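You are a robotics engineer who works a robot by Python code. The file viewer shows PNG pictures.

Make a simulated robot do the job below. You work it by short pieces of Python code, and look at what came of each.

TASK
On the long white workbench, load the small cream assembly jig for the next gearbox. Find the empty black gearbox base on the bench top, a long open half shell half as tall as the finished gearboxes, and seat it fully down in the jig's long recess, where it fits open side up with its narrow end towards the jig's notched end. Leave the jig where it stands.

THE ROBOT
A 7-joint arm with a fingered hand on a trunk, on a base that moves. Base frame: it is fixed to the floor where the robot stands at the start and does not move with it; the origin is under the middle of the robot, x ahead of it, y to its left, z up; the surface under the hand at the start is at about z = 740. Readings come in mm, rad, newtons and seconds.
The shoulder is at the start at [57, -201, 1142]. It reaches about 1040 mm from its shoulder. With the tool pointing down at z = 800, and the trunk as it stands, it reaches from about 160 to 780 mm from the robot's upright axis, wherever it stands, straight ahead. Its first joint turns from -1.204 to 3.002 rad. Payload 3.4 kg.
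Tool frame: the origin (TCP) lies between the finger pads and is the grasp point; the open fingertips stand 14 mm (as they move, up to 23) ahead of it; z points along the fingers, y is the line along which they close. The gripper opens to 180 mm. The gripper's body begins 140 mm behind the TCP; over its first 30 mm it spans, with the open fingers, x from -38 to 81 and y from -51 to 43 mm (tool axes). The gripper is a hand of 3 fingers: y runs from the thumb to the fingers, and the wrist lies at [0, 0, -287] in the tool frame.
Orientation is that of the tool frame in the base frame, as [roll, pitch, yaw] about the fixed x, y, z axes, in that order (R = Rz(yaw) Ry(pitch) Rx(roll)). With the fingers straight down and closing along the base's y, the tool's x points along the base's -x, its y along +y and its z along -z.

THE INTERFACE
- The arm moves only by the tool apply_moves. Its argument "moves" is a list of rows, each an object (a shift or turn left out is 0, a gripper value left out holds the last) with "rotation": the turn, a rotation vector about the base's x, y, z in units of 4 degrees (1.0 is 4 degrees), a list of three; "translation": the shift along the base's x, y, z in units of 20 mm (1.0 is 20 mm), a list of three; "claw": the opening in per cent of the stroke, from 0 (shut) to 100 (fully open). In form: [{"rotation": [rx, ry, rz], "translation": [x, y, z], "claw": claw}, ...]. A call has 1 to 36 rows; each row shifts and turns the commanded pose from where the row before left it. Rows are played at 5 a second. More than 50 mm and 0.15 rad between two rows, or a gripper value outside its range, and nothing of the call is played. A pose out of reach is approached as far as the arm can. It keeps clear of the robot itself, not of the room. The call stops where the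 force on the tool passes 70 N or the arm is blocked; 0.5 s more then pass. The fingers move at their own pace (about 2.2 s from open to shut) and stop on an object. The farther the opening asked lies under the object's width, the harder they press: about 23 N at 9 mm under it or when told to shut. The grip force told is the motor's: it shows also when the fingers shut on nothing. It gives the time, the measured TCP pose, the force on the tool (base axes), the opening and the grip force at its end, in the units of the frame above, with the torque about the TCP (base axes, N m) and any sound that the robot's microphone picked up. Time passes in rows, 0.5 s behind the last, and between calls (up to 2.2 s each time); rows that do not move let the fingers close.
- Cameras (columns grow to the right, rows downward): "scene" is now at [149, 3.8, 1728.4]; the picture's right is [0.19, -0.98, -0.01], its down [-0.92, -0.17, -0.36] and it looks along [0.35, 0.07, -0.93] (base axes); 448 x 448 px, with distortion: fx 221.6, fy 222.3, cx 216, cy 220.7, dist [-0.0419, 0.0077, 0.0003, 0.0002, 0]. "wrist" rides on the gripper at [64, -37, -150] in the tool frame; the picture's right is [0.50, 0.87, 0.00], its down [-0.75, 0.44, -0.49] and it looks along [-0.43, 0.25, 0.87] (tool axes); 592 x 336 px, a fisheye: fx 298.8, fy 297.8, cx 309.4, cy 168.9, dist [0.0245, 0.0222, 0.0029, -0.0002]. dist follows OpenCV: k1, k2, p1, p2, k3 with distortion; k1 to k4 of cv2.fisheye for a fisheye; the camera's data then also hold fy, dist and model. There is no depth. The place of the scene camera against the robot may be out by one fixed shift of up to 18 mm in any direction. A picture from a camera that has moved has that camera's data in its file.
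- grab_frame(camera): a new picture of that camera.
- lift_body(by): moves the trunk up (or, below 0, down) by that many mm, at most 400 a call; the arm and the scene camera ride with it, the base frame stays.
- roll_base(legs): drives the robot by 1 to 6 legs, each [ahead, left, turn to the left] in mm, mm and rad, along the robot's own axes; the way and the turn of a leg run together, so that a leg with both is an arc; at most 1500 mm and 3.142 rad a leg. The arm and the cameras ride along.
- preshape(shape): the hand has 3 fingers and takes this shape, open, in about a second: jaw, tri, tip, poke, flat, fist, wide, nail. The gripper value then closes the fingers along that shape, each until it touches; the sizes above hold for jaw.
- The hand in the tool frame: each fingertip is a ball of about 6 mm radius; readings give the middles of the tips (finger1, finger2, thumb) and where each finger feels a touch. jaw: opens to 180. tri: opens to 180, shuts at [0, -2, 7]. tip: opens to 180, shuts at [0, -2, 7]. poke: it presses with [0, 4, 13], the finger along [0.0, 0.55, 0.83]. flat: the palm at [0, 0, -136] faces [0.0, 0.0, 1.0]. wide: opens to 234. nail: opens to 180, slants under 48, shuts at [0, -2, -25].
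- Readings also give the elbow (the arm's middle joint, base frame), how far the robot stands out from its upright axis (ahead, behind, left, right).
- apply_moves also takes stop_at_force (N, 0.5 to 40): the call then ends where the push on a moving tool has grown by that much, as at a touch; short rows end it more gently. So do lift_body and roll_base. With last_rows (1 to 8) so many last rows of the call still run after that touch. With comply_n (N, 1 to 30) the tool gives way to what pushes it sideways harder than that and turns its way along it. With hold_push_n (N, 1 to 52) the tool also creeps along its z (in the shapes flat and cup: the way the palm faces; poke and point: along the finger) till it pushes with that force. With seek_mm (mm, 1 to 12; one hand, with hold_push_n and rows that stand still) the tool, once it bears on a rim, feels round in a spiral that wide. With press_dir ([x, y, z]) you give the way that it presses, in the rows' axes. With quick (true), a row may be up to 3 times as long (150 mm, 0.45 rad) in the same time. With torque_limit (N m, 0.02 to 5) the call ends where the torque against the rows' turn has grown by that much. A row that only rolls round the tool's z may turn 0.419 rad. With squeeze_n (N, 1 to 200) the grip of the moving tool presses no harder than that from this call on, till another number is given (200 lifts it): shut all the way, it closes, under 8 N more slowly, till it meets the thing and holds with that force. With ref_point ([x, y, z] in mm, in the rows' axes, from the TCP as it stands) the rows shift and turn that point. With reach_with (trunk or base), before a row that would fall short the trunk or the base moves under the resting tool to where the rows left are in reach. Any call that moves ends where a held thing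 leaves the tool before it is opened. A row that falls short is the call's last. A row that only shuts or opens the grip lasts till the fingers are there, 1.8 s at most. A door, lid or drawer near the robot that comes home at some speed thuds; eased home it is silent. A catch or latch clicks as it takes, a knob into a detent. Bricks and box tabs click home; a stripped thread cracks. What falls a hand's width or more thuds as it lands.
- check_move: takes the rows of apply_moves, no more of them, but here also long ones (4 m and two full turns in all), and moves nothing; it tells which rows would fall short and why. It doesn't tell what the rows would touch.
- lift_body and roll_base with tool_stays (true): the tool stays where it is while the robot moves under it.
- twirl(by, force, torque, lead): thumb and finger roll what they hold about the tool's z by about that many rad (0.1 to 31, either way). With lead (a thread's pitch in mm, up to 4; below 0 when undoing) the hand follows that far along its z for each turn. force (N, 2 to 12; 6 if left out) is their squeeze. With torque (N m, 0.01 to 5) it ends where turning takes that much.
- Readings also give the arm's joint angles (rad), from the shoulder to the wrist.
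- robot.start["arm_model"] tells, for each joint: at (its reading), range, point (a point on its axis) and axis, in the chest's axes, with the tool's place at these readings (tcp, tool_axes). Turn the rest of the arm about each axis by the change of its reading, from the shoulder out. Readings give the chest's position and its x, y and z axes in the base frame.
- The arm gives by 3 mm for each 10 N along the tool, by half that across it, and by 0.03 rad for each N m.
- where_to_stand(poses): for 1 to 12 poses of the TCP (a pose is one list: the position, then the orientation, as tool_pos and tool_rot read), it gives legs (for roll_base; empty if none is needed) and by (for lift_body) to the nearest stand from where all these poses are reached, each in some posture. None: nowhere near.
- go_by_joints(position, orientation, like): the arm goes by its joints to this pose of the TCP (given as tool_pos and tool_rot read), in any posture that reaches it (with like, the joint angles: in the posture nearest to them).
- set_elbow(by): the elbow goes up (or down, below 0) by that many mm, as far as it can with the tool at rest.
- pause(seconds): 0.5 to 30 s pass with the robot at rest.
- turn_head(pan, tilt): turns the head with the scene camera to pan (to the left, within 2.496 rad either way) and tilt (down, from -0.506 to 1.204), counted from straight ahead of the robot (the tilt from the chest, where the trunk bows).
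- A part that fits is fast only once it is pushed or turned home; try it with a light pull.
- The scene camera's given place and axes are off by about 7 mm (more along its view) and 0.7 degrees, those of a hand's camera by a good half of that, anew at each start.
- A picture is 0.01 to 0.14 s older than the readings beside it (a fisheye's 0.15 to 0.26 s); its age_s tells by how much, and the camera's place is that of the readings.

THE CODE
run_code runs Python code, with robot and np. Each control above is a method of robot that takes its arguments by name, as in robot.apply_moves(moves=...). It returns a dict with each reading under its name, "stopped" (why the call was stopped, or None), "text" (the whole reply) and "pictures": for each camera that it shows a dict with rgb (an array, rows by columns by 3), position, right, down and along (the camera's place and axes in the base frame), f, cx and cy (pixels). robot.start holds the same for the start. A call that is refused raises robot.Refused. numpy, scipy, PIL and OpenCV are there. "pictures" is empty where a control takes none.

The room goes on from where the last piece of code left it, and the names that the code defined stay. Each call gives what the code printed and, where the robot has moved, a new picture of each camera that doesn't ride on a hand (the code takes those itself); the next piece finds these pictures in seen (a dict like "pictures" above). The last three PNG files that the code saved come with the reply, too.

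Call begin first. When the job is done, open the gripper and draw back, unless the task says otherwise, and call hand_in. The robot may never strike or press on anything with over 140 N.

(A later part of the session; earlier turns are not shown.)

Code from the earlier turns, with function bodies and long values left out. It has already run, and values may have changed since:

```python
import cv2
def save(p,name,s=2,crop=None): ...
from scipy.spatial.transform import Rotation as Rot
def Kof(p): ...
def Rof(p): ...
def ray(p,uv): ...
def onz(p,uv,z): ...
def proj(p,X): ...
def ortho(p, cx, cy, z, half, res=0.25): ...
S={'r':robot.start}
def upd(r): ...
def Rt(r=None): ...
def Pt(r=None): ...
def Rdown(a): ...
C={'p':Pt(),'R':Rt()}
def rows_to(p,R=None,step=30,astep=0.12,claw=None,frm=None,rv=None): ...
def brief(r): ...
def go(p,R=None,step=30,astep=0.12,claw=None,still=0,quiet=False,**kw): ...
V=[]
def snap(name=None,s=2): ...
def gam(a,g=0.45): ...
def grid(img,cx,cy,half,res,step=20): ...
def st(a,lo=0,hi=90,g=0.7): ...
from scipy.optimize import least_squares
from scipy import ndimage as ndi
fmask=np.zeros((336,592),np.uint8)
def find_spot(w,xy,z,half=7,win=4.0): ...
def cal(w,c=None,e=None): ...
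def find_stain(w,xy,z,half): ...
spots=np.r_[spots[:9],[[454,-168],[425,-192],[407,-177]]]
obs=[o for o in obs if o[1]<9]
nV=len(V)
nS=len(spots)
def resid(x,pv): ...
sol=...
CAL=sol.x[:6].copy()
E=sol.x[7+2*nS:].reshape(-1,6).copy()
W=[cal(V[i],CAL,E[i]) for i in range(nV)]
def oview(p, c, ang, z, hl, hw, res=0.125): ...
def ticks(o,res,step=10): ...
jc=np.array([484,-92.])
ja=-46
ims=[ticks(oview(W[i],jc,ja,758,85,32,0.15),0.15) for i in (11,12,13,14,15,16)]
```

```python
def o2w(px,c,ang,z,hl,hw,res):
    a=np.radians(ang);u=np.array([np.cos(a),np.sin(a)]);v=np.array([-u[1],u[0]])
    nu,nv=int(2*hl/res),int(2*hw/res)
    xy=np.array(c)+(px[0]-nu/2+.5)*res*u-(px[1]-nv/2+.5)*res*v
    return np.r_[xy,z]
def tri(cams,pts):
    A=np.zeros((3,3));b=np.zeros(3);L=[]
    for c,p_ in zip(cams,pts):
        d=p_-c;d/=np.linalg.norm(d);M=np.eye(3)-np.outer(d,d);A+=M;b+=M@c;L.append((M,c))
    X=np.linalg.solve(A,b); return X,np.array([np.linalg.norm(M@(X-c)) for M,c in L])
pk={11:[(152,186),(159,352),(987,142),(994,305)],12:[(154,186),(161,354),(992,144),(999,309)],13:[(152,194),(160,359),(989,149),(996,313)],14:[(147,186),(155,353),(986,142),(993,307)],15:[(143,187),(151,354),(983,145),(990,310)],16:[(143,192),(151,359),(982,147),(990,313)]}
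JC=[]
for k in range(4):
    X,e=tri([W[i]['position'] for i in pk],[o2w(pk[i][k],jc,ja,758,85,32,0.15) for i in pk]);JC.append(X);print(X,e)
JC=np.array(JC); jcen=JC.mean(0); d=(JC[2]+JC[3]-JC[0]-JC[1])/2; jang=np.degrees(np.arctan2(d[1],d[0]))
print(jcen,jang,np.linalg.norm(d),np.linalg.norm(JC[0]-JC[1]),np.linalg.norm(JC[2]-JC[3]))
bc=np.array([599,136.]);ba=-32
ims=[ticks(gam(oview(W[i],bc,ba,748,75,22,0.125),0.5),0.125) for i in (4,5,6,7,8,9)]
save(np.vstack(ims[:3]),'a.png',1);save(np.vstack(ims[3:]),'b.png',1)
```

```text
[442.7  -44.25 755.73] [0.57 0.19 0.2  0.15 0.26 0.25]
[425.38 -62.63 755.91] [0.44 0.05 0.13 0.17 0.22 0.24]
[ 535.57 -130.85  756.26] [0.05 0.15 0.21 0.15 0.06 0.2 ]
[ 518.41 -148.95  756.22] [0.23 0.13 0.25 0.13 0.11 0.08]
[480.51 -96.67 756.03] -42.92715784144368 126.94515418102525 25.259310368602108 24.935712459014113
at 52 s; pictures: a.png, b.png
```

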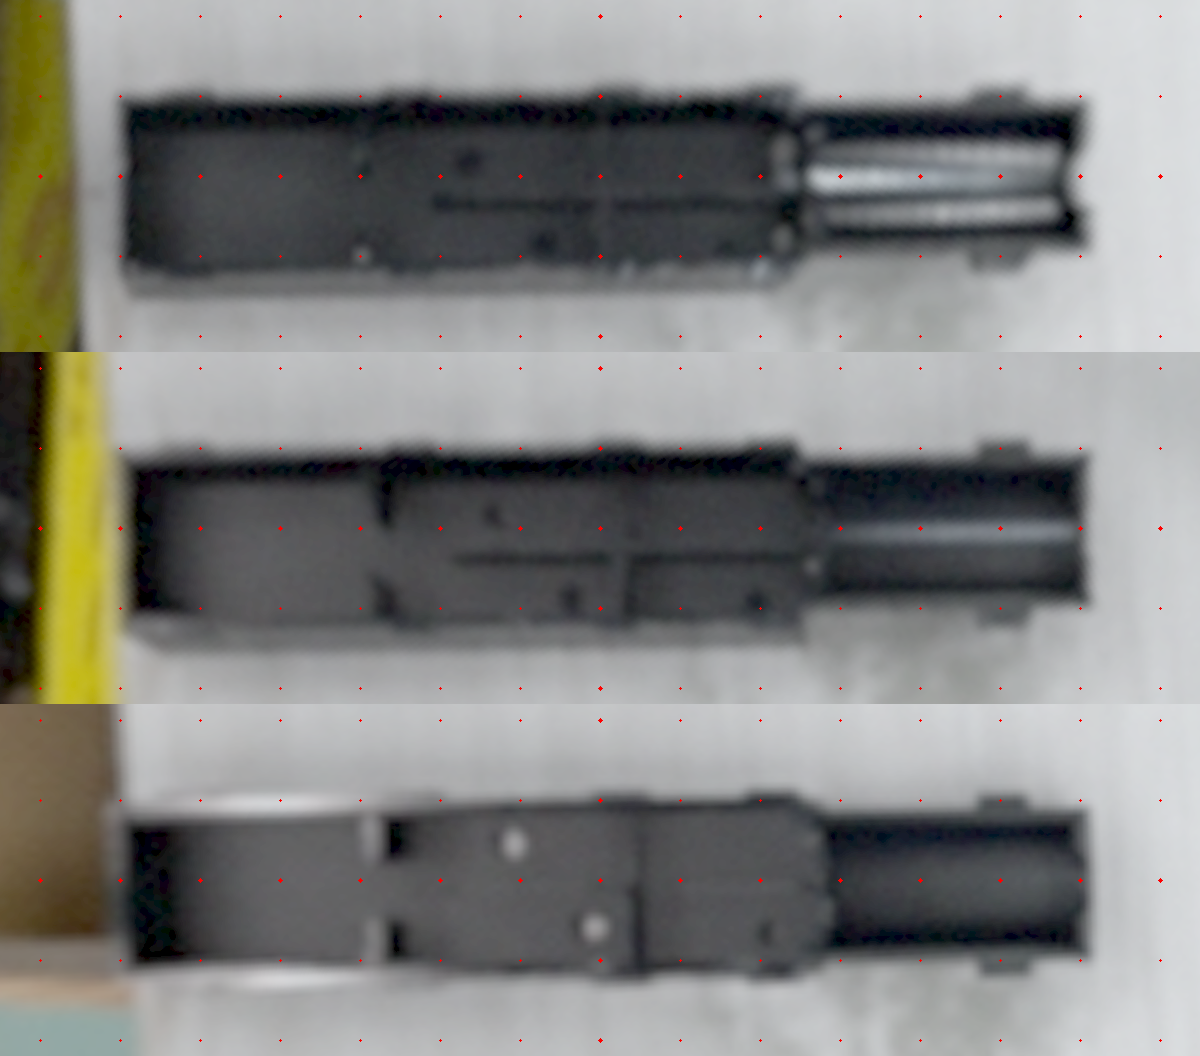

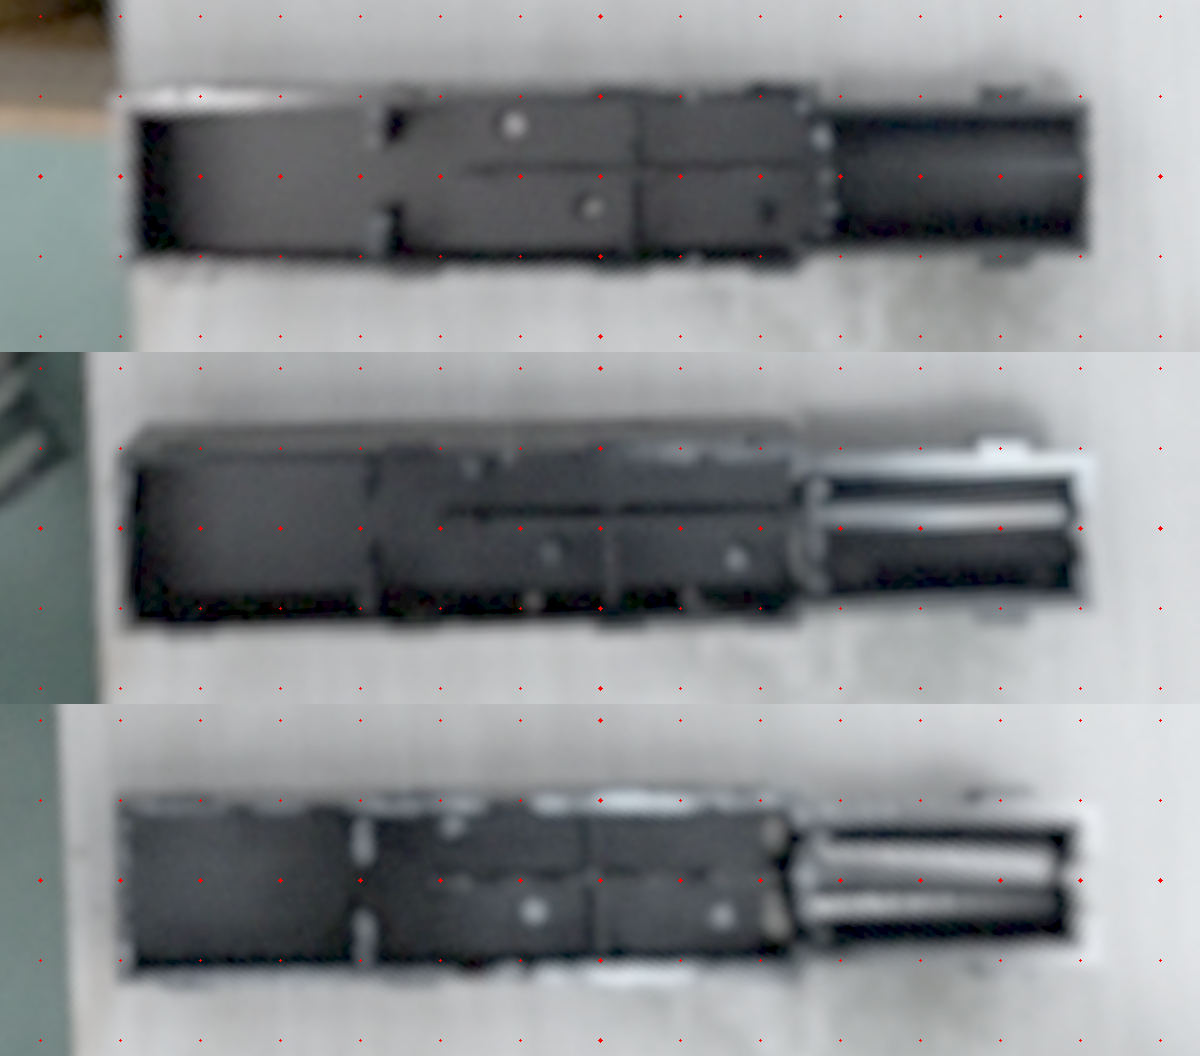

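```python
go([520,0,850],Rdown(60),quiet=True); go([560,70,850],Rdown(329))
ims=[]
for cl in (50,30,20,12,5):
    r=upd(robot.apply_moves(moves=[{'claw':cl},{},{}]))
    w=snap(); print(cl,S['r']['opening'],S['r']['fingertips'])
    q=cal(w); im=cv2.resize(w['rgb'],None,fx=2,fy=2,interpolation=cv2.INTER_CUBIC)
    T=w['tp']+w['tR'].apply(np.array(w['tips']))
    for t,uv in zip(T,proj(q,T)):
        cv2.circle(im,(int(uv[0]*2+.5),int(uv[1]*2+.5)),int(2*299*6/np.linalg.norm(t-q['position'])),(255,0,0),1)
    ims.append(im)
save(ims[0],'a.png',1);save(ims[2],'b.png',1);save(ims[3],'c.png',1)
```

```text
{'stopped': None, 'clock': 58.0, 'tool_pos': [557.6, 71.6, 850.9], 'tool_rot': [-3.14, 0.005, -0.537], 'wrist_force': [-1.0, -0.2, -0.3], 'torque': [0.0, 0.03, -0.02], 'opening': 179.8, 'grasp_force': 0.1, 'joint angles': [1.676, 0.25, -1.55, 1.389, -1.59, 1.583, 0.106]}
view 17 [ 633.4   70.2 1001.4] [-0.5   0.01 -0.87]
50 90.0 [[44.0, 24.6, 7.5], [-44.6, 25.4, 7.4], [-0.7, -50.9, 7.5]]
view 18 [ 633.4   70.2 1001.4] [-0.5   0.01 -0.87]
30 53.6 [[27.6, 16.5, 7.2], [-28.0, 16.3, 7.2], [0.4, -32.1, 7.1]]
view 19 [ 633.4   70.2 1001.4] [-0.5   0.01 -0.87]
20 36.5 [[20.8, 11.2, 6.9], [-20.8, 12.0, 6.7], [0.2, -24.9, 6.5]]
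view 20 [ 633.4   70.2 1001.4] [-0.5   0.01 -0.87]
12 23.1 [[14.0, 9.1, 7.2], [-13.8, 9.2, 7.0], [-0.2, -17.1, 7.6]]
view 21 [ 633.4   70.2 1001.4] [-0.5   0.01 -0.87]
5 9.2 [[9.1, 4.5, 7.5], [-9.2, 5.1, 7.0], [0.3, -10.8, 7.0]]
at 71 s; pictures: scene, a.png, b.png, c.png
```

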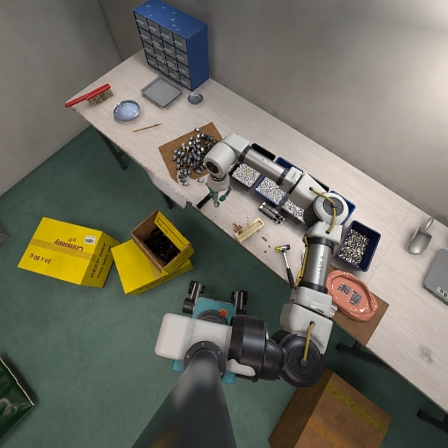

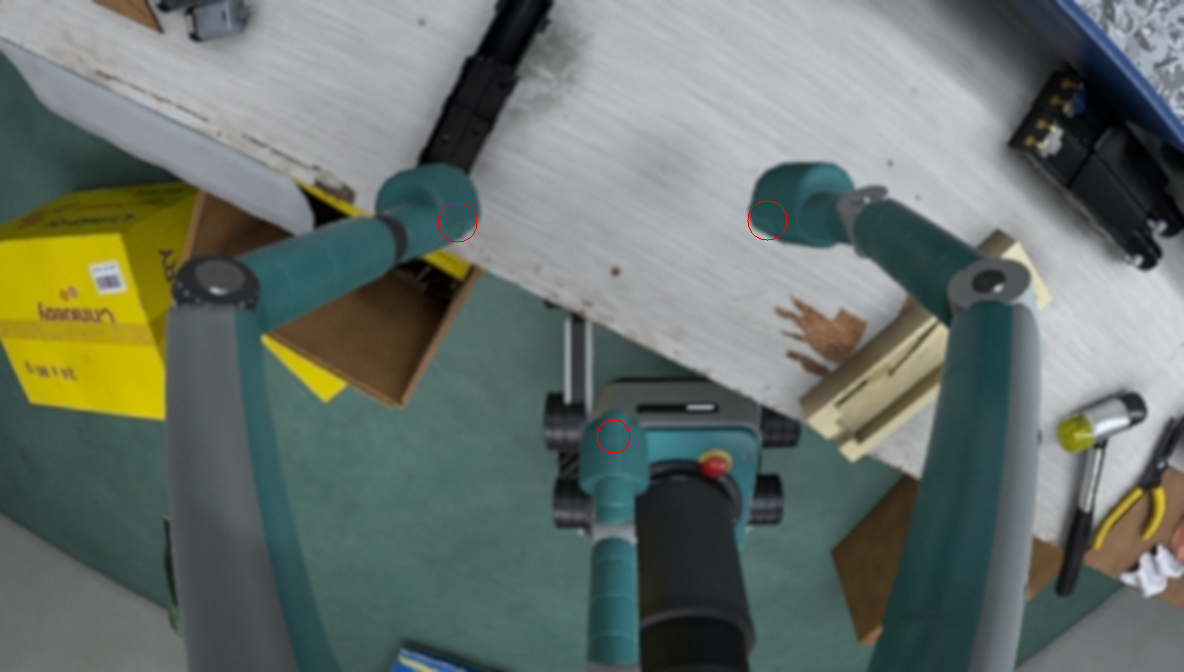

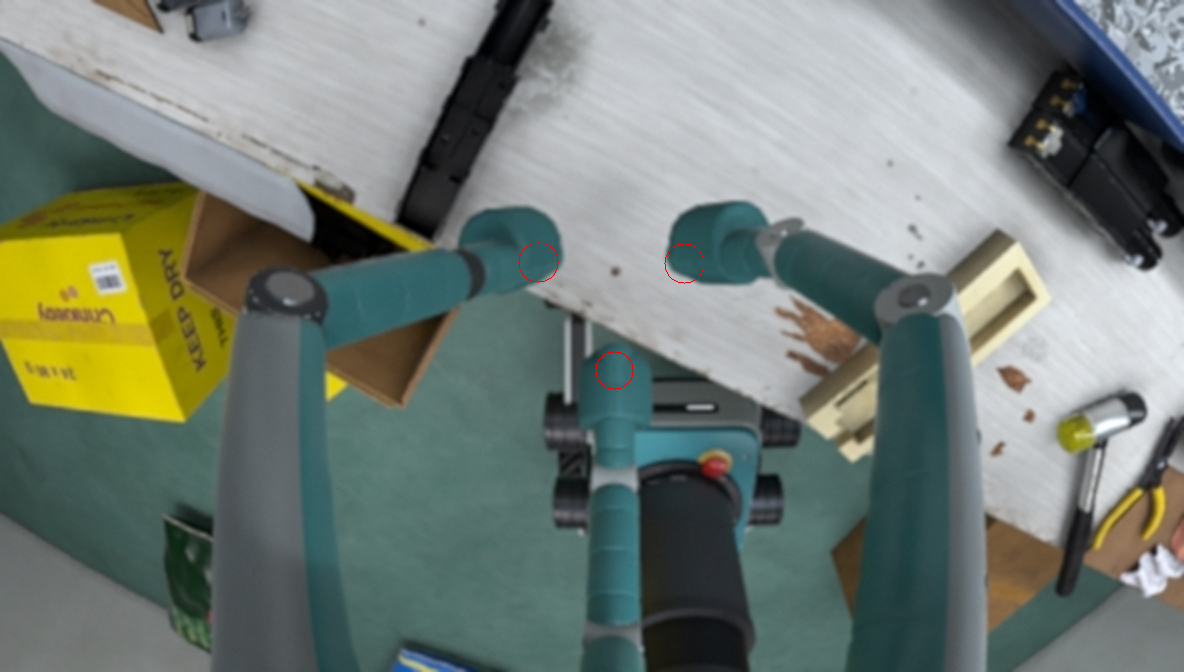

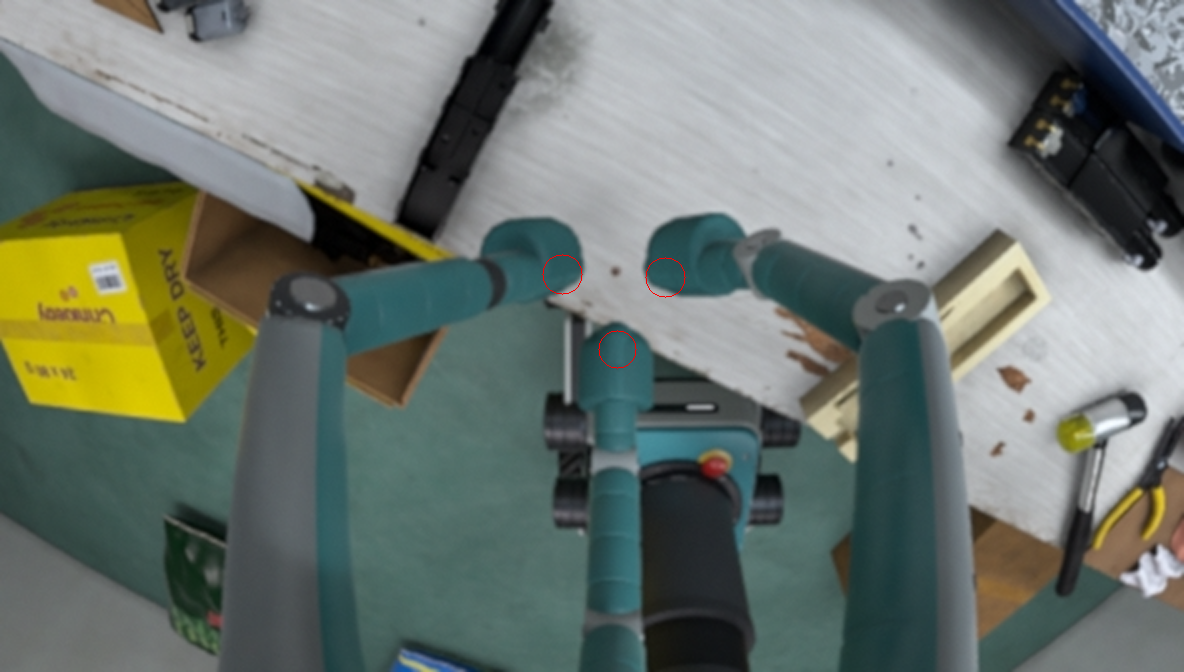

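```python
go([580,60,765],Rdown(329),claw=22,still=3)
r=go([580,60,742],step=1.5,stop_at_force=2.5)
r=upd(robot.pause(seconds=1)); print(r['text'])
```

```text
{'stopped': None, 'clock': 72.0, 'tool_pos': [576.5, 62.1, 766.7], 'tool_rot': [-3.139, 0.004, -0.536], 'wrist_force': [0.4, 0.0, 0.4], 'torque': [-0.04, 0.0, 0.0], 'opening': 39.3, 'grasp_force': 0.1, 'joint angles': [1.567, 0.244, -1.607, 1.309, -1.672, 1.473, 0.035]}
NOTE clock: 74.8
tool_pos: [578.9, 60.9, 754.6]
tool_rot: [-3.139, 0.002, -0.536]
wrist_force: [-0.6, -0.4, 2.2]
torque: [-0.03, -0.03, -0.03]
opening: 39.5
grasp_force: 0.2
shape: jaw
fingertips: [[23.3, 12.7, 7.5], [-21.7, 13.0, 6.9], [0.1, -26.0, 7.1]]
touch: [[22.7, 12.9, 15.9], -, -]
joint angles: [1.552, 0.243, -1.614, 1.297, -1.684, 1.457, 0.028]
elbow: [435.6, -261.4, 1088.9]
joints allow a turn about the tool's z of: [2.967, -2.967]
trunk travel left (down, up): [-251.0, 291.0]
robot x, y, heading: [0.3, -2.1, -0.003]
stands out: [687.0, 271.0, 250.0, 337.0]
chest position: [41.2, -3.3, 1143.8]
chest axes: [[0.992, 0.0003, -0.1265], [0.0, 1.0, 0.0023], [0.1265, -0.0023, 0.992]]
head pan, tilt: [0.188, 1.201]
stopped in row 11: the force on the tool changed by as much as was asked; the commanded pose now lies on the row's line, as far along as the tool got
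{'stopped': "stopped in row 11: the force on the tool changed by as much as was asked; the commanded pose now lies on the row's line, as far along as the tool got", 'clock': 74.8, 'tool_pos': [578.9, 60.9, 754.6], 'tool_rot': [-3.139, 0.002, -0.536], 'wrist_force': [-0.6, -0.4, 2.2], 'torque': [-0.03, -0.03, -0.03], 'opening': 39.5, 'grasp_force': 0.2, 'joint angles': [1.552, 0.243, -1.614, 1.297, -1.684, 1.457, 0.028]}
clock: 75.8
tool_pos: [579.0, 61.1, 754.3]
tool_rot: [-3.139, 0.002, -0.534]
wrist_force: [0.4, -0.1, 0.4]
mean force: [0.0, 0.14, 1.38]
torque: [-0.04, 0.01, -0.04]
opening: 39.8
grasp_force: 0.1
shape: jaw
fingertips: [[23.3, 12.7, 7.5], [-21.7, 13.0, 6.9], [0.1, -26.0, 7.1]]
touch: [[22.7, 13.0, 14.1], -, -]
joint angles: [1.552, 0.243, -1.614, 1.297, -1.684, 1.457, 0.028]
elbow: [435.6, -261.4, 1088.9]
trunk travel left (down, up): [-251.0, 291.0]
robot x, y, heading: [0.3, -2.1, -0.003]
stands out: [687.0, 271.0, 250.0, 337.0]
chest position: [41.4, -3.3, 1143.8]
chest axes: [[0.9919, 0.0003, -0.1267], [0.0, 1.0, 0.0022], [0.1267, -0.0022, 0.9919]]
head pan, tilt: [0.188, 1.201]
at 76 s; pictures: scene
```

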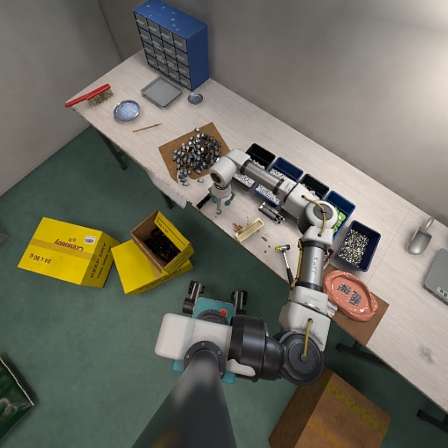

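```python
go([579,61,790],claw=32)
def resid2(x):
    r=resid(x,1); return np.r_[r,(x[6]-740.4)/0.3]
Wold=W
sol2=least_squares(resid2,sol.x,loss='soft_l1',max_nfev=25)
print(sol2.x[:7],(sol2.fun[:2*len(obs)]*.35).std())
CAL=sol2.x[:6].copy(); ZT=sol2.x[6]; E=sol2.x[7+2*nS:].reshape(-1,6).copy(); SP=sol2.x[7:7+2*nS].reshape(-1,2).copy()
W=[cal(V[i],CAL,E[i]) for i in range(nV)]
def retri(views,Xold):
    cams=[W[i]['position'] for i in views]
    pts=[W[i]['position']+ray(W[i],proj(Wold[i],[X]))[0] for i,X in zip(views,Xold)]
    return tri(cams,pts)
JC=np.array([retri(list(pk),[o2w(pk[i][k],jc,ja,758,85,32,0.15) for i in pk])[0] for k in range(4)])
jcen=JC.mean(0); d=(JC[2]+JC[3]-JC[0]-JC[1])/2; jang=np.degrees(np.arctan2(d[1],d[0]))
print(JC,jcen,jang,np.linalg.norm(d))
def uv_(a): a=np.radians(a); return np.array([np.cos(a),np.sin(a),0]),np.array([-np.sin(a),np.cos(a),0])
u,v=uv_(ba); b0=np.r_[bc,748]+0.5*u-0.83*v
bcen=retri([4,5,6,7,8,9],[b0]*6)[0]; bang=-31.57; print(b0,bcen)
u,v=uv_(bang)
G=bcen-12*u-6.1*v; print(G)
go([G[0],G[1],785],Rdown(bang),still=3)
w=snap('a.png')
```

```text
{'stopped': None, 'clock': 76.8, 'tool_pos': [579.0, 61.4, 789.0], 'tool_rot': [-3.139, 0.004, -0.536], 'wrist_force': [0.0, 0.1, -0.7], 'torque': [0.04, 0.03, 0.0], 'opening': 57.5, 'grasp_force': 0.1, 'joint angles': [1.595, 0.25, -1.59, 1.318, -1.653, 1.503, 0.037]}
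[  2.22   0.58  -4.6   -2.31  -3.68  -3.97 740.37] 0.11092948548156052
[[ 442.72  -44.25  760.  ]
 [ 425.4   -62.63  760.18]
 [ 535.58 -130.84  760.53]
 [ 518.42 -148.94  760.49]] [480.53 -96.67 760.3 ] -42.92699816073873 126.93247452016982
[598.98 135.03 748.  ] [598.99 135.02 752.27]
[585.57 136.1  752.27]
{'stopped': None, 'clock': 78.1, 'tool_pos': [584.2, 135.5, 784.8], 'tool_rot': [3.139, -0.001, -0.553], 'wrist_force': [0.1, -0.1, -0.1], 'torque': [0.03, -0.02, 0.01], 'opening': 57.5, 'grasp_force': 0.1, 'joint angles': [1.59, 0.052, -1.59, 1.119, -1.66, 1.504, 0.054]}
view 22 [659.4 134.7 934.7] [-0.49  0.01 -0.87]
at 79 s; pictures: scene, a.png
```

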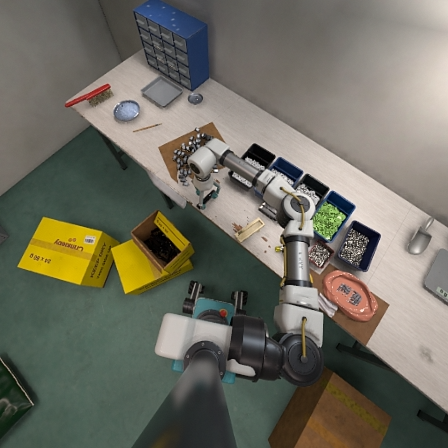

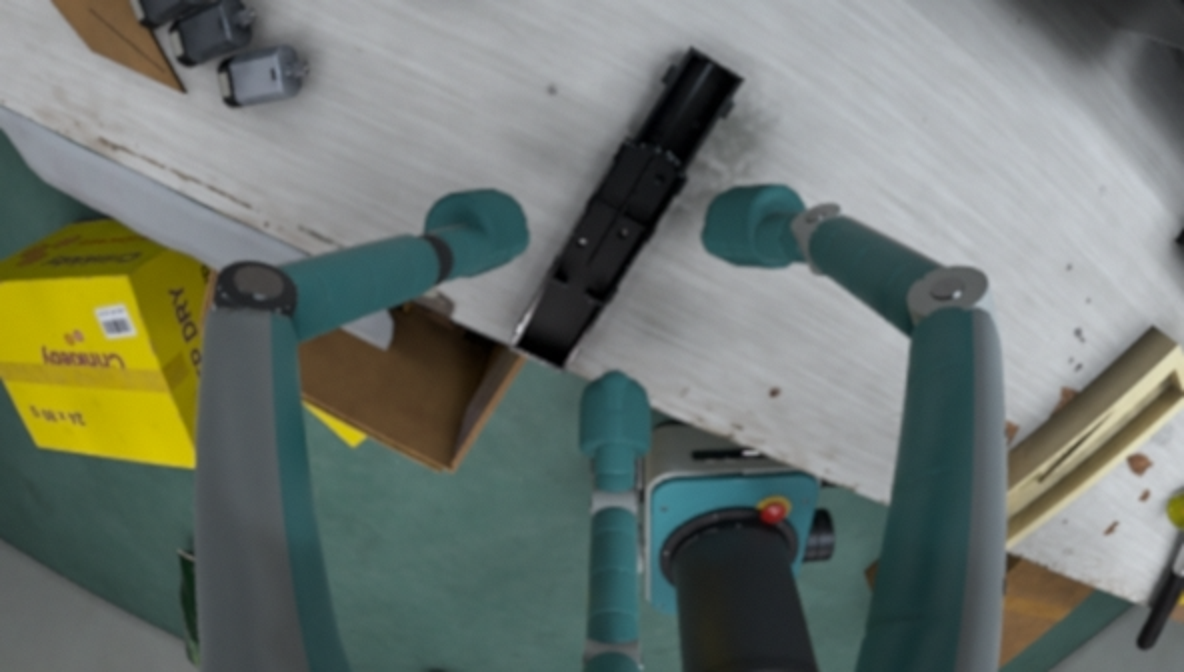

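```python
CAMT=np.array([64,-37,-150.])
RCT=np.mean([w['tR'].as_matrix().T@Rof(w) for w in V],0); U_,_,Vt_=np.linalg.svd(RCT); RCT=U_@Vt_
CAMT=np.mean([w['tR'].inv().apply(w['position']-w['tp']) for w in V],0); print(CAMT,RCT)
def tool_from_cam(w):
    R=Rof(w)@RCT.T; return w['position']-R@CAMT, Rot.from_matrix(R)
def head(R): x=R.as_matrix()[:,0]; return np.degrees(np.arctan2(x[1],x[0]))
print(tool_from_cam(w)[0],head(tool_from_cam(w)[1]),w['tp'],head(w['tR']),C['p'])
go([G[0]+0.5,G[1]+0.3,759],step=4,stop_at_force=4,still=2)
w=snap('a.png')
print(tool_from_cam(w)[0],head(tool_from_cam(w)[1]),w['tp'],head(w['tR']),C['p']); print(S['r']['text'])
```

```text
[  64.31  -37.34 -150.18] [[ 0.5  -0.75 -0.43]
 [ 0.87  0.44  0.25]
 [-0.   -0.49  0.87]]
[585.05 136.69 784.53] -31.87185402568189 [584.9 135.9 784.6] -31.684566070734526 [585.57 136.1  785.  ]
{'stopped': None, 'clock': 81.0, 'tool_pos': [585.4, 136.0, 759.2], 'tool_rot': [3.139, -0.001, -0.553], 'wrist_force': [0.7, 1.0, -0.8], 'torque': [0.01, -0.04, 0.0], 'opening': 57.5, 'grasp_force': 0.0, 'joint angles': [1.555, 0.044, -1.607, 1.096, -1.681, 1.47, 0.044]}
view 23 [660.5 134.7 909.7] [-0.49  0.01 -0.87]
[586.45 136.81 759.37] -31.74999458755352 [585.4 135.9 759.2] -31.684566070734526 [586.07 136.4  759.  ]
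clock: 82.0
tool_pos: [585.4, 135.9, 759.2]
tool_rot: [3.139, -0.001, -0.553]
wrist_force: [0.3, -0.4, -0.1]
mean force: [0.33, -0.03, 0.17]
torque: [-0.01, -0.03, 0.02]
opening: 57.5
grasp_force: 0.0
shape: jaw
fingertips: [[31.4, 17.9, 8.3], [-30.0, 16.9, 7.2], [-0.5, -35.6, 5.8]]
joint angles: [1.555, 0.044, -1.607, 1.096, -1.681, 1.471, 0.044]
elbow: [440.0, -185.6, 1087.9]
trunk travel left (down, up): [-251.0, 291.0]
robot x, y, heading: [0.3, -2.1, -0.003]
stands out: [693.0, 271.0, 250.0, 268.0]
chest position: [41.5, -0.2, 1144.1]
chest axes: [[0.9919, 0.0002, -0.1268], [0.0, 1.0, 0.0016], [0.1268, -0.0015, 0.9919]]
head pan, tilt: [0.188, 1.201]
at 82 s; pictures: scene, a.png
```

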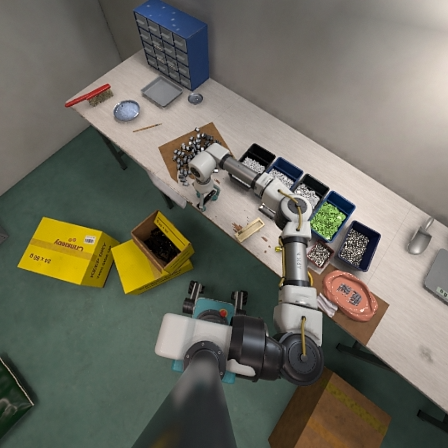

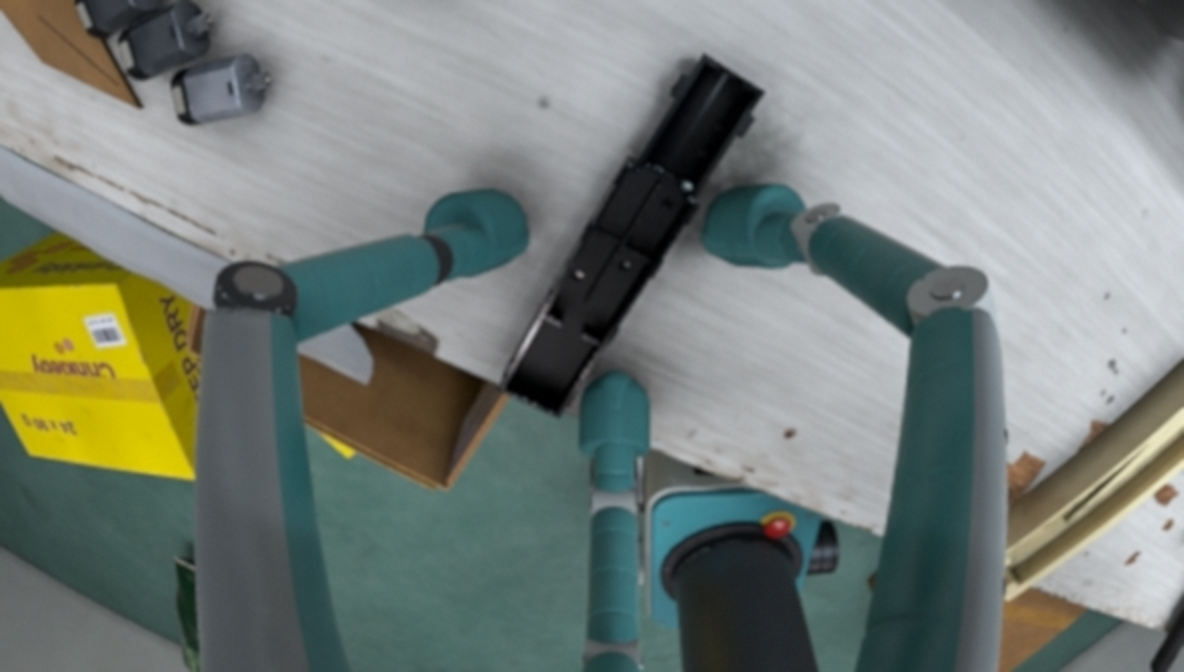

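```python
go(C['p']+[-0.2,0,-1.3],still=1)
r=upd(robot.apply_moves(moves=[{'claw':26},{'claw':23},{},{}],squeeze_n=7))
r=upd(robot.apply_moves(moves=[{'claw':0}]+[{}]*8,squeeze_n=7)); print(r['text'])
w=snap('a.png'); print(S['r']['text'])
```

```text
{'stopped': None, 'clock': 82.8, 'tool_pos': [585.7, 137.3, 757.1], 'tool_rot': [3.139, -0.001, -0.553], 'wrist_force': [0.7, 0.5, -0.2], 'torque': [0.0, 0.0, -0.01], 'opening': 57.5, 'grasp_force': 0.1, 'joint angles': [1.553, 0.044, -1.609, 1.096, -1.682, 1.468, 0.044]}
clock: 86.4
tool_pos: [585.7, 137.4, 757.1]
tool_rot: [3.139, -0.001, -0.553]
wrist_force: [-0.4, -0.4, 0.0]
mean force: [0.15, 0.12, 0.01]
torque: [-0.01, -0.02, 0.0]
opening: 26.0
grasp_force: 7.1
shape: jaw
fingertips: [[11.6, 9.0, 6.2], [-11.8, 8.0, 5.7], [0.5, -21.1, 6.9]]
touch: [[12.8, 5.8, 7.4], [-12.2, 6.5, 7.7], [-0.4, -17.0, 6.6]]
joint angles: [1.553, 0.044, -1.609, 1.096, -1.682, 1.468, 0.044]
elbow: [436.3, -184.0, 1085.8]
joints allow a turn about the tool's z of: [2.967, -2.967]
trunk travel left (down, up): [-251.0, 291.0]
robot x, y, heading: [0.3, -2.1, -0.003]
stands out: [693.0, 271.0, 250.0, 268.0]
chest position: [41.5, -0.2, 1144.1]
chest axes: [[0.9919, 0.0002, -0.1269], [0.0, 1.0, 0.0015], [0.1269, -0.0015, 0.9919]]
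head pan, tilt: [0.188, 1.201]
view 24 [660.6 134.6 908.1] [-0.49  0.01 -0.87]
clock: 87.4
tool_pos: [585.7, 137.4, 757.1]
tool_rot: [3.139, -0.001, -0.553]
wrist_force: [-0.9, 0.0, 0.1]
mean force: [-0.03, -0.13, -0.14]
torque: [0.0, -0.01, 0.02]
opening: 26.0
grasp_force: 7.2
shape: jaw
fingertips: [[13.2, 8.9, 6.2], [-11.8, 8.0, 5.7], [0.5, -21.1, 6.9]]
touch: [[13.5, 5.7, 7.4], [-11.8, 6.2, 8.2], [-0.1, -17.7, 7.2]]
joint angles: [1.553, 0.044, -1.609, 1.096, -1.682, 1.468, 0.044]
elbow: [436.3, -184.0, 1085.8]
trunk travel left (down, up): [-251.0, 291.0]
robot x, y, heading: [0.3, -2.1, -0.003]
stands out: [693.0, 271.0, 250.0, 268.0]
chest position: [41.5, -0.2, 1144.1]
chest axes: [[0.9919, 0.0002, -0.1269], [0.0, 1.0, 0.0015], [0.1269, -0.0015, 0.9919]]
head pan, tilt: [0.188, 1.201]
at 87 s; pictures: scene, a.png
```

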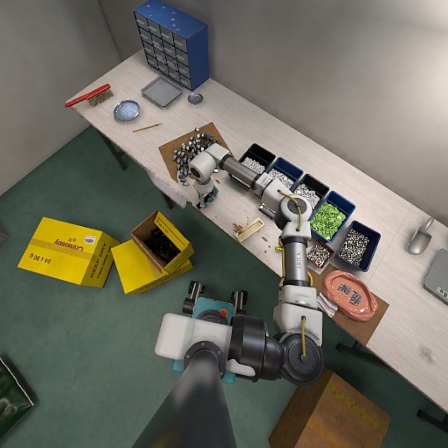

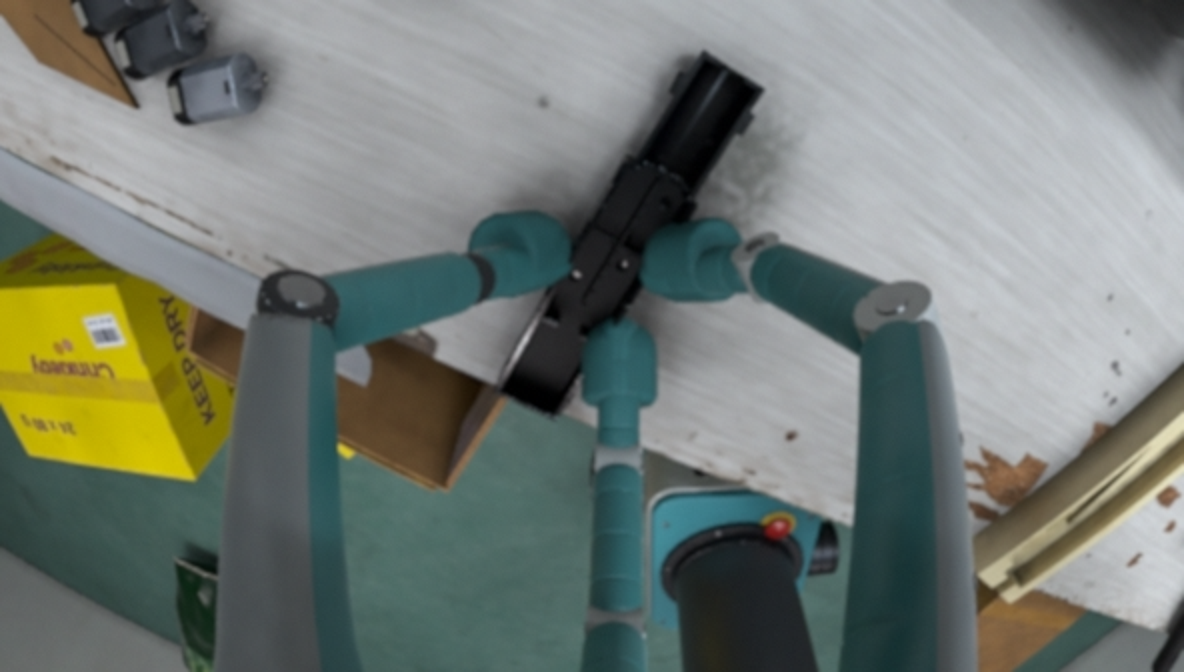

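```python
iG=len(V)-1
go(C['p']+[0,0,12],step=3)
go(C['p']+[0,0,45],step=10)
w=snap('a.png'); print(S['r']['text'])
def toolcam(w):
    # camera in tool frame (calibrated), with axes: x=tool x, y=-tool y, z=-tool z
    F=np.diag([1,-1,-1.]); q=dict(w); R=F@RCT
    q.update(position=F@CAMT,right=R[:,0],down=R[:,1],along=R[:,2]); return cal(q)
def tview(w,z=-5.2): return ticks(gam(oview(toolcam(w),[12,6],0,z,75,22,0.125),0.5),0.125)
save(np.vstack([tview(V[iG-1],-6.9),tview(V[iG]),tview(V[-1])]),'b.png',1)
```

```text
{'stopped': None, 'clock': 88.6, 'tool_pos': [587.1, 137.0, 770.0], 'tool_rot': [3.139, -0.001, -0.553], 'wrist_force': [-0.1, 0.2, 0.3], 'torque': [0.0, 0.02, 0.05], 'opening': 27.7, 'grasp_force': 6.7, 'joint angles': [1.571, 0.045, -1.6, 1.1, -1.672, 1.485, 0.044]}
{'stopped': None, 'clock': 90.1, 'tool_pos': [585.5, 136.4, 814.2], 'tool_rot': [3.139, -0.001, -0.553], 'wrist_force': [-0.1, -0.4, -0.1], 'torque': [0.0, -0.02, 0.04], 'opening': 27.7, 'grasp_force': 7.4, 'joint angles': [1.627, 0.052, -1.569, 1.126, -1.637, 1.541, 0.058]}
view 25 [660.1 136.  964.4] [-0.49  0.01 -0.87]
clock: 91.1
tool_pos: [585.4, 136.5, 814.3]
tool_rot: [3.139, -0.001, -0.553]
wrist_force: [0.2, 0.0, 0.3]
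mean force: [0.26, 0.49, 0.13]
torque: [0.0, 0.0, 0.01]
opening: 27.7
grasp_force: 6.9
shape: jaw
fingertips: [[13.2, 8.9, 6.2], [-11.6, 8.2, 6.1], [0.5, -21.1, 6.9]]
touch: [[12.7, 4.7, 6.6], [-11.9, 3.8, 7.3], [-0.2, -19.1, 6.5]]
joint angles: [1.627, 0.052, -1.569, 1.126, -1.635, 1.541, 0.058]
elbow: [442.7, -185.8, 1116.8]
trunk travel left (down, up): [-251.0, 291.0]
robot x, y, heading: [0.3, -2.1, -0.003]
stands out: [692.0, 271.0, 250.0, 270.0]
chest position: [41.5, -0.2, 1144.1]
chest axes: [[0.9919, 0.0002, -0.1269], [0.0, 1.0, 0.0016], [0.1269, -0.0015, 0.9919]]
head pan, tilt: [0.188, 1.201]
at 91 s; pictures: scene, a.png, b.png
```

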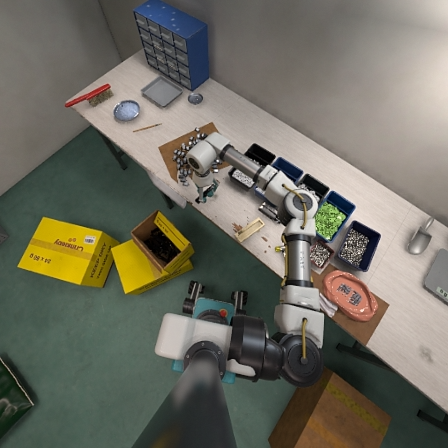

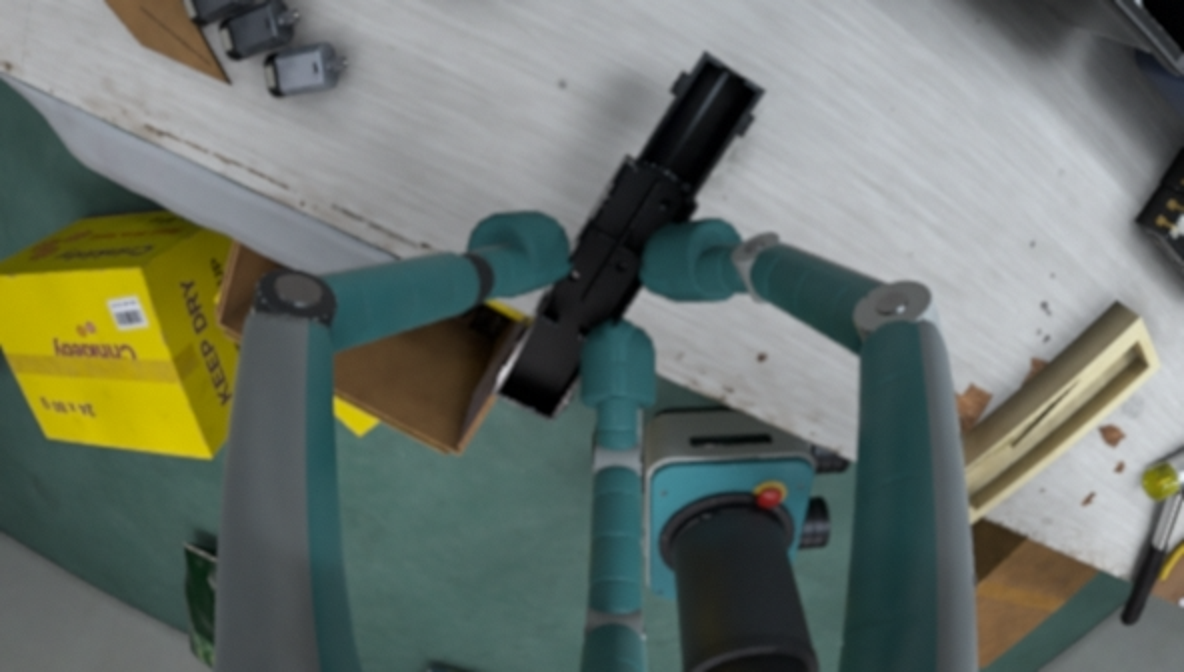

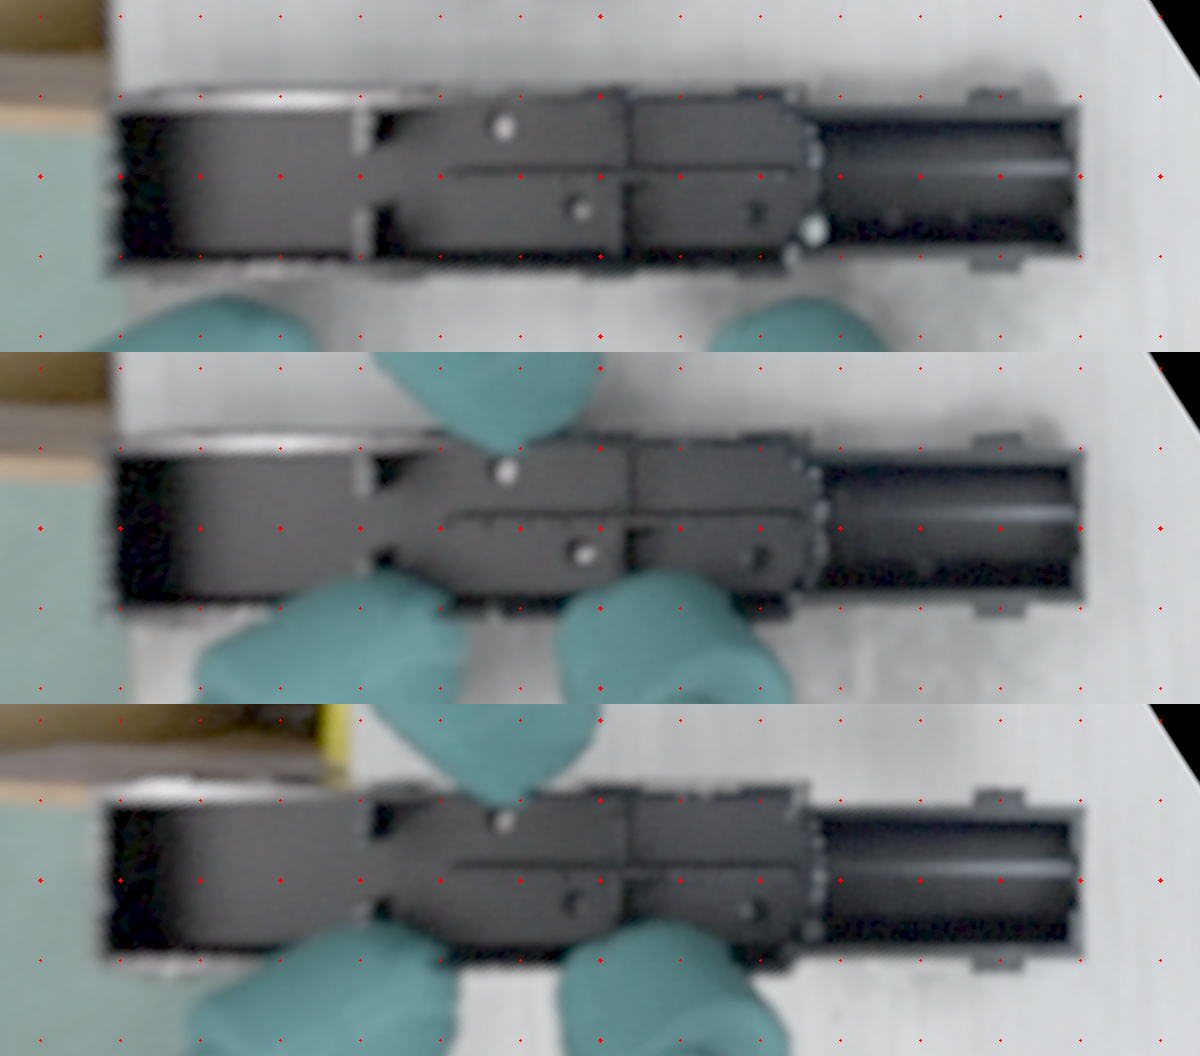

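```python
go([570,50,820],step=15,quiet=True)
go([565,40,820],Rdown(50),astep=0.1,quiet=True)
go([560,30,820],Rdown(jang+180),astep=0.1,still=2)
w=snap('a.png'); print(S['r']['text'])
save(np.vstack([tview(V[iG]),tview(V[-2]),tview(V[-1])]),'b.png',1)
```

```text
{'stopped': None, 'clock': 99.7, 'tool_pos': [561.6, 30.0, 819.6], 'tool_rot': [3.139, -0.005, 2.388], 'wrist_force': [0.6, 0.1, -0.4], 'torque': [-0.01, 0.0, -0.01], 'opening': 28.0, 'grasp_force': 7.2, 'joint angles': [1.646, 0.346, -1.587, 1.45, -1.613, 1.531, -2.855]}
view 26 [491.   46.4 971.4] [ 0.48 -0.11 -0.87]
clock: 100.7
tool_pos: [561.6, 30.1, 819.5]
tool_rot: [3.14, -0.006, 2.389]
wrist_force: [-0.2, 0.3, -0.5]
mean force: [-0.2, -0.37, -0.14]
torque: [-0.04, -0.01, 0.0]
opening: 28.0
grasp_force: 7.4
shape: jaw
fingertips: [[13.2, 8.9, 6.2], [-11.6, 8.2, 6.1], [0.5, -21.1, 6.9]]
touch: [[12.3, 5.9, 7.2], [-12.2, 5.2, 7.4], [-0.8, -18.4, 7.7]]
joint angles: [1.646, 0.346, -1.587, 1.45, -1.613, 1.531, -2.854]
elbow: [431.5, -300.5, 1122.6]
trunk travel left (down, up): [-251.0, 291.0]
robot x, y, heading: [0.3, -2.1, -0.003]
stands out: [670.0, 271.0, 250.0, 374.0]
chest position: [41.5, -2.6, 1144.1]
chest axes: [[0.9919, 0.0003, -0.1267], [0.0, 1.0, 0.0026], [0.1267, -0.0026, 0.9919]]
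head pan, tilt: [0.188, 1.201]
at 101 s; pictures: scene, a.png, b.png
```

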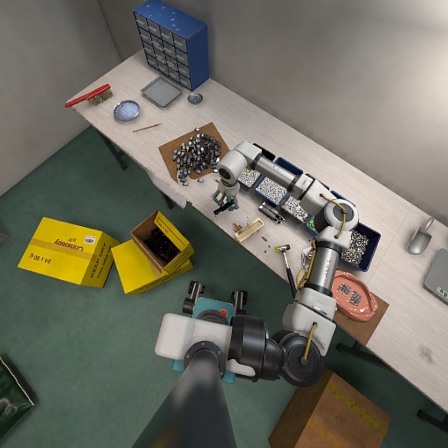

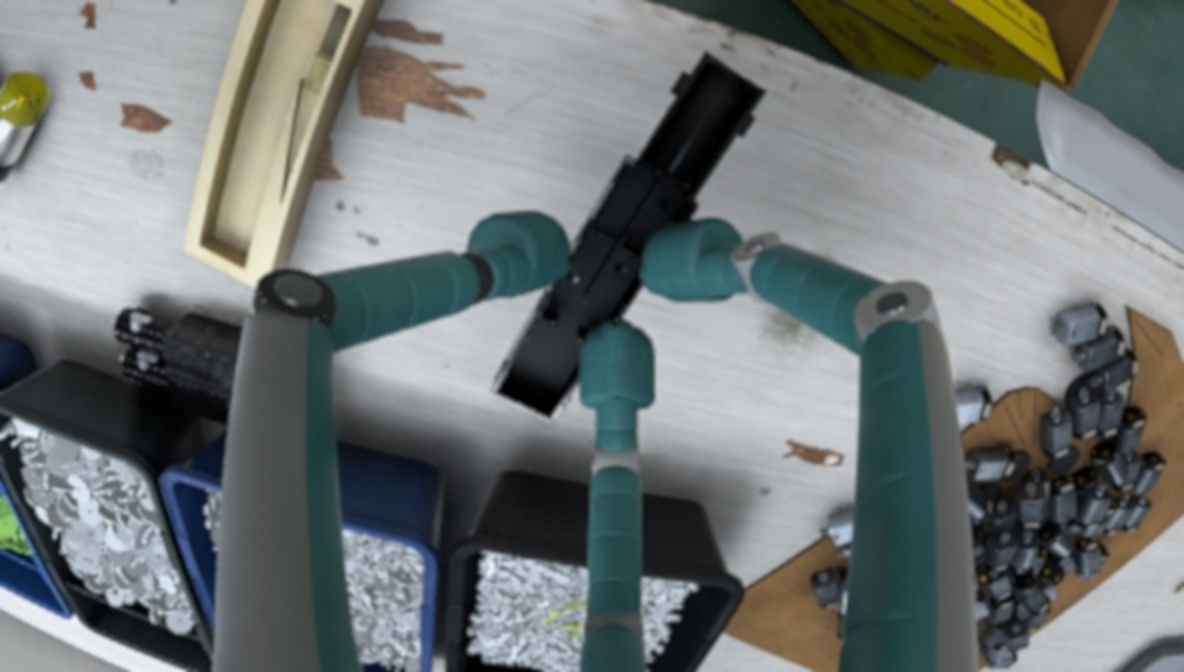

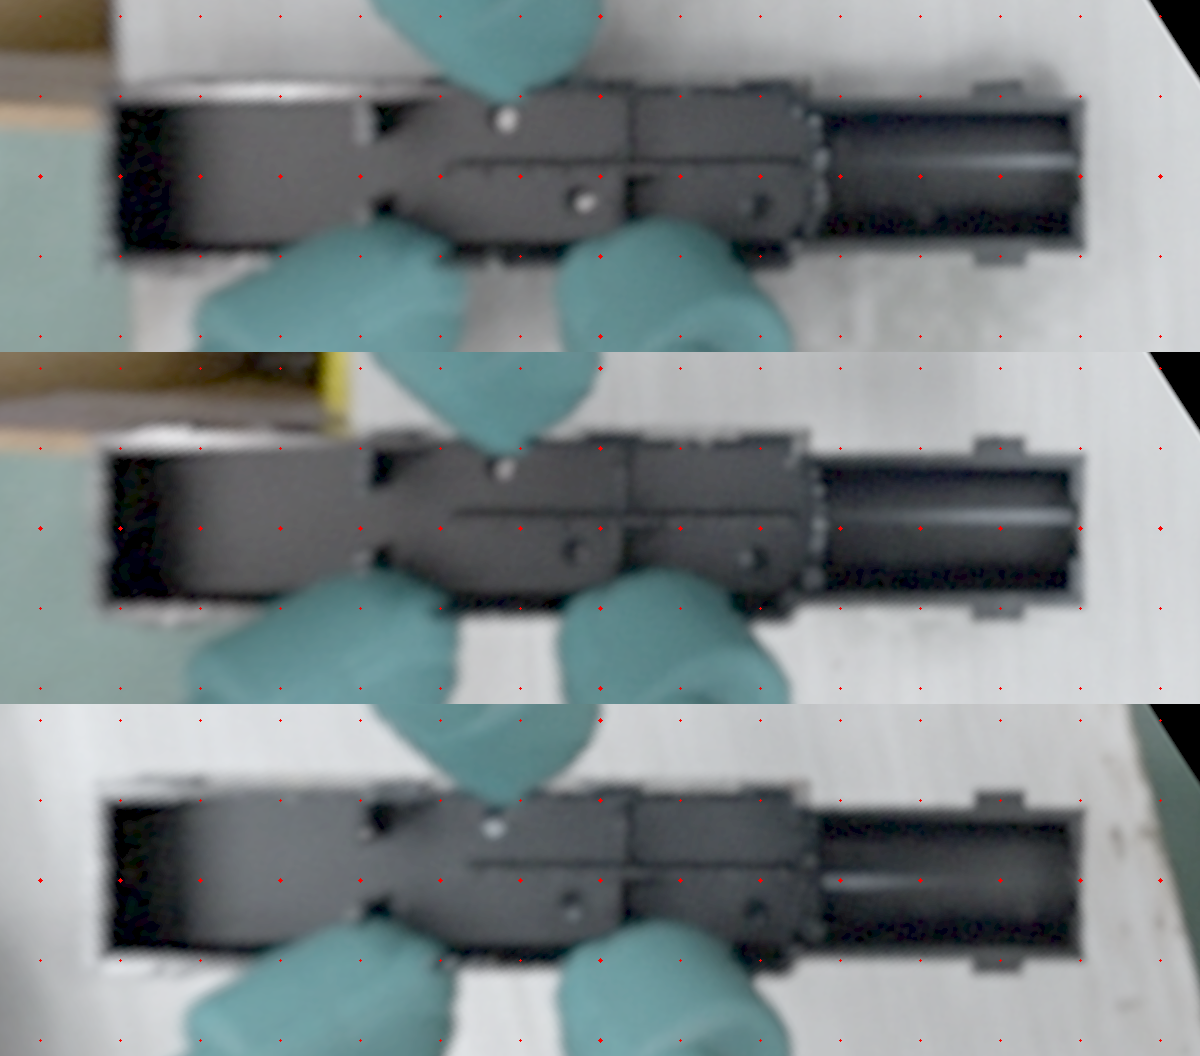

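```python
ha=jang+180+0.8
u,v=uv_(ha); P=jcen-11.6*u-6.5*v; print(P)
go([P[0],P[1],815],Rdown(ha),step=15,quiet=True)
go([P[0],P[1],783],step=5,stop_at_force=3,still=2)
w=snap('a.png')
def jview(w,z,res=0.125):
    return ticks(gam(oview(cal(w),jcen[:2],jang+180,z,75,26,res),0.7),res)
def rep(w):
    p_,R_=tool_from_cam(w); u,v=uv_(head(R_)); pc=p_+11.6*u+6.5*v; ju,jv=uv_(jang+180)
    print('cam-tool',p_,head(R_),'read',w['tp'],head(w['tR']),R_.as_matrix()[:,2].round(4)*1000,'part off',(pc-jcen)@ju,(pc-jcen)@jv); return p_
p_=rep(w)
save(np.vstack([jview(w,760.3),jview(w,p_[2]-5.2),jview(V[16],760.3)]),'b.png',1)
```

```text
[493.49 -99.63 760.3 ]
{'stopped': None, 'clock': 105.1, 'tool_pos': [493.0, -100.5, 784.4], 'tool_rot': [3.141, 0.0, 2.398], 'wrist_force': [0.3, 1.0, 0.2], 'torque': [0.01, -0.02, -0.02], 'opening': 28.0, 'grasp_force': 7.1, 'joint angles': [1.6, 0.714, -1.63, 1.827, -1.676, 1.475, -2.847]}
view 27 [421.9 -83.5 934.4] [ 0.48 -0.11 -0.87]
cam-tool [494.44 -99.76 784.21] 137.29276110123058 read [ 493.  -100.7  784.5] 137.39527927237143 [   -0.3    -0.5 -1000. ] part off -0.715627240739958 -0.6643327130706611
at 106 s; pictures: scene, a.png, b.png
```

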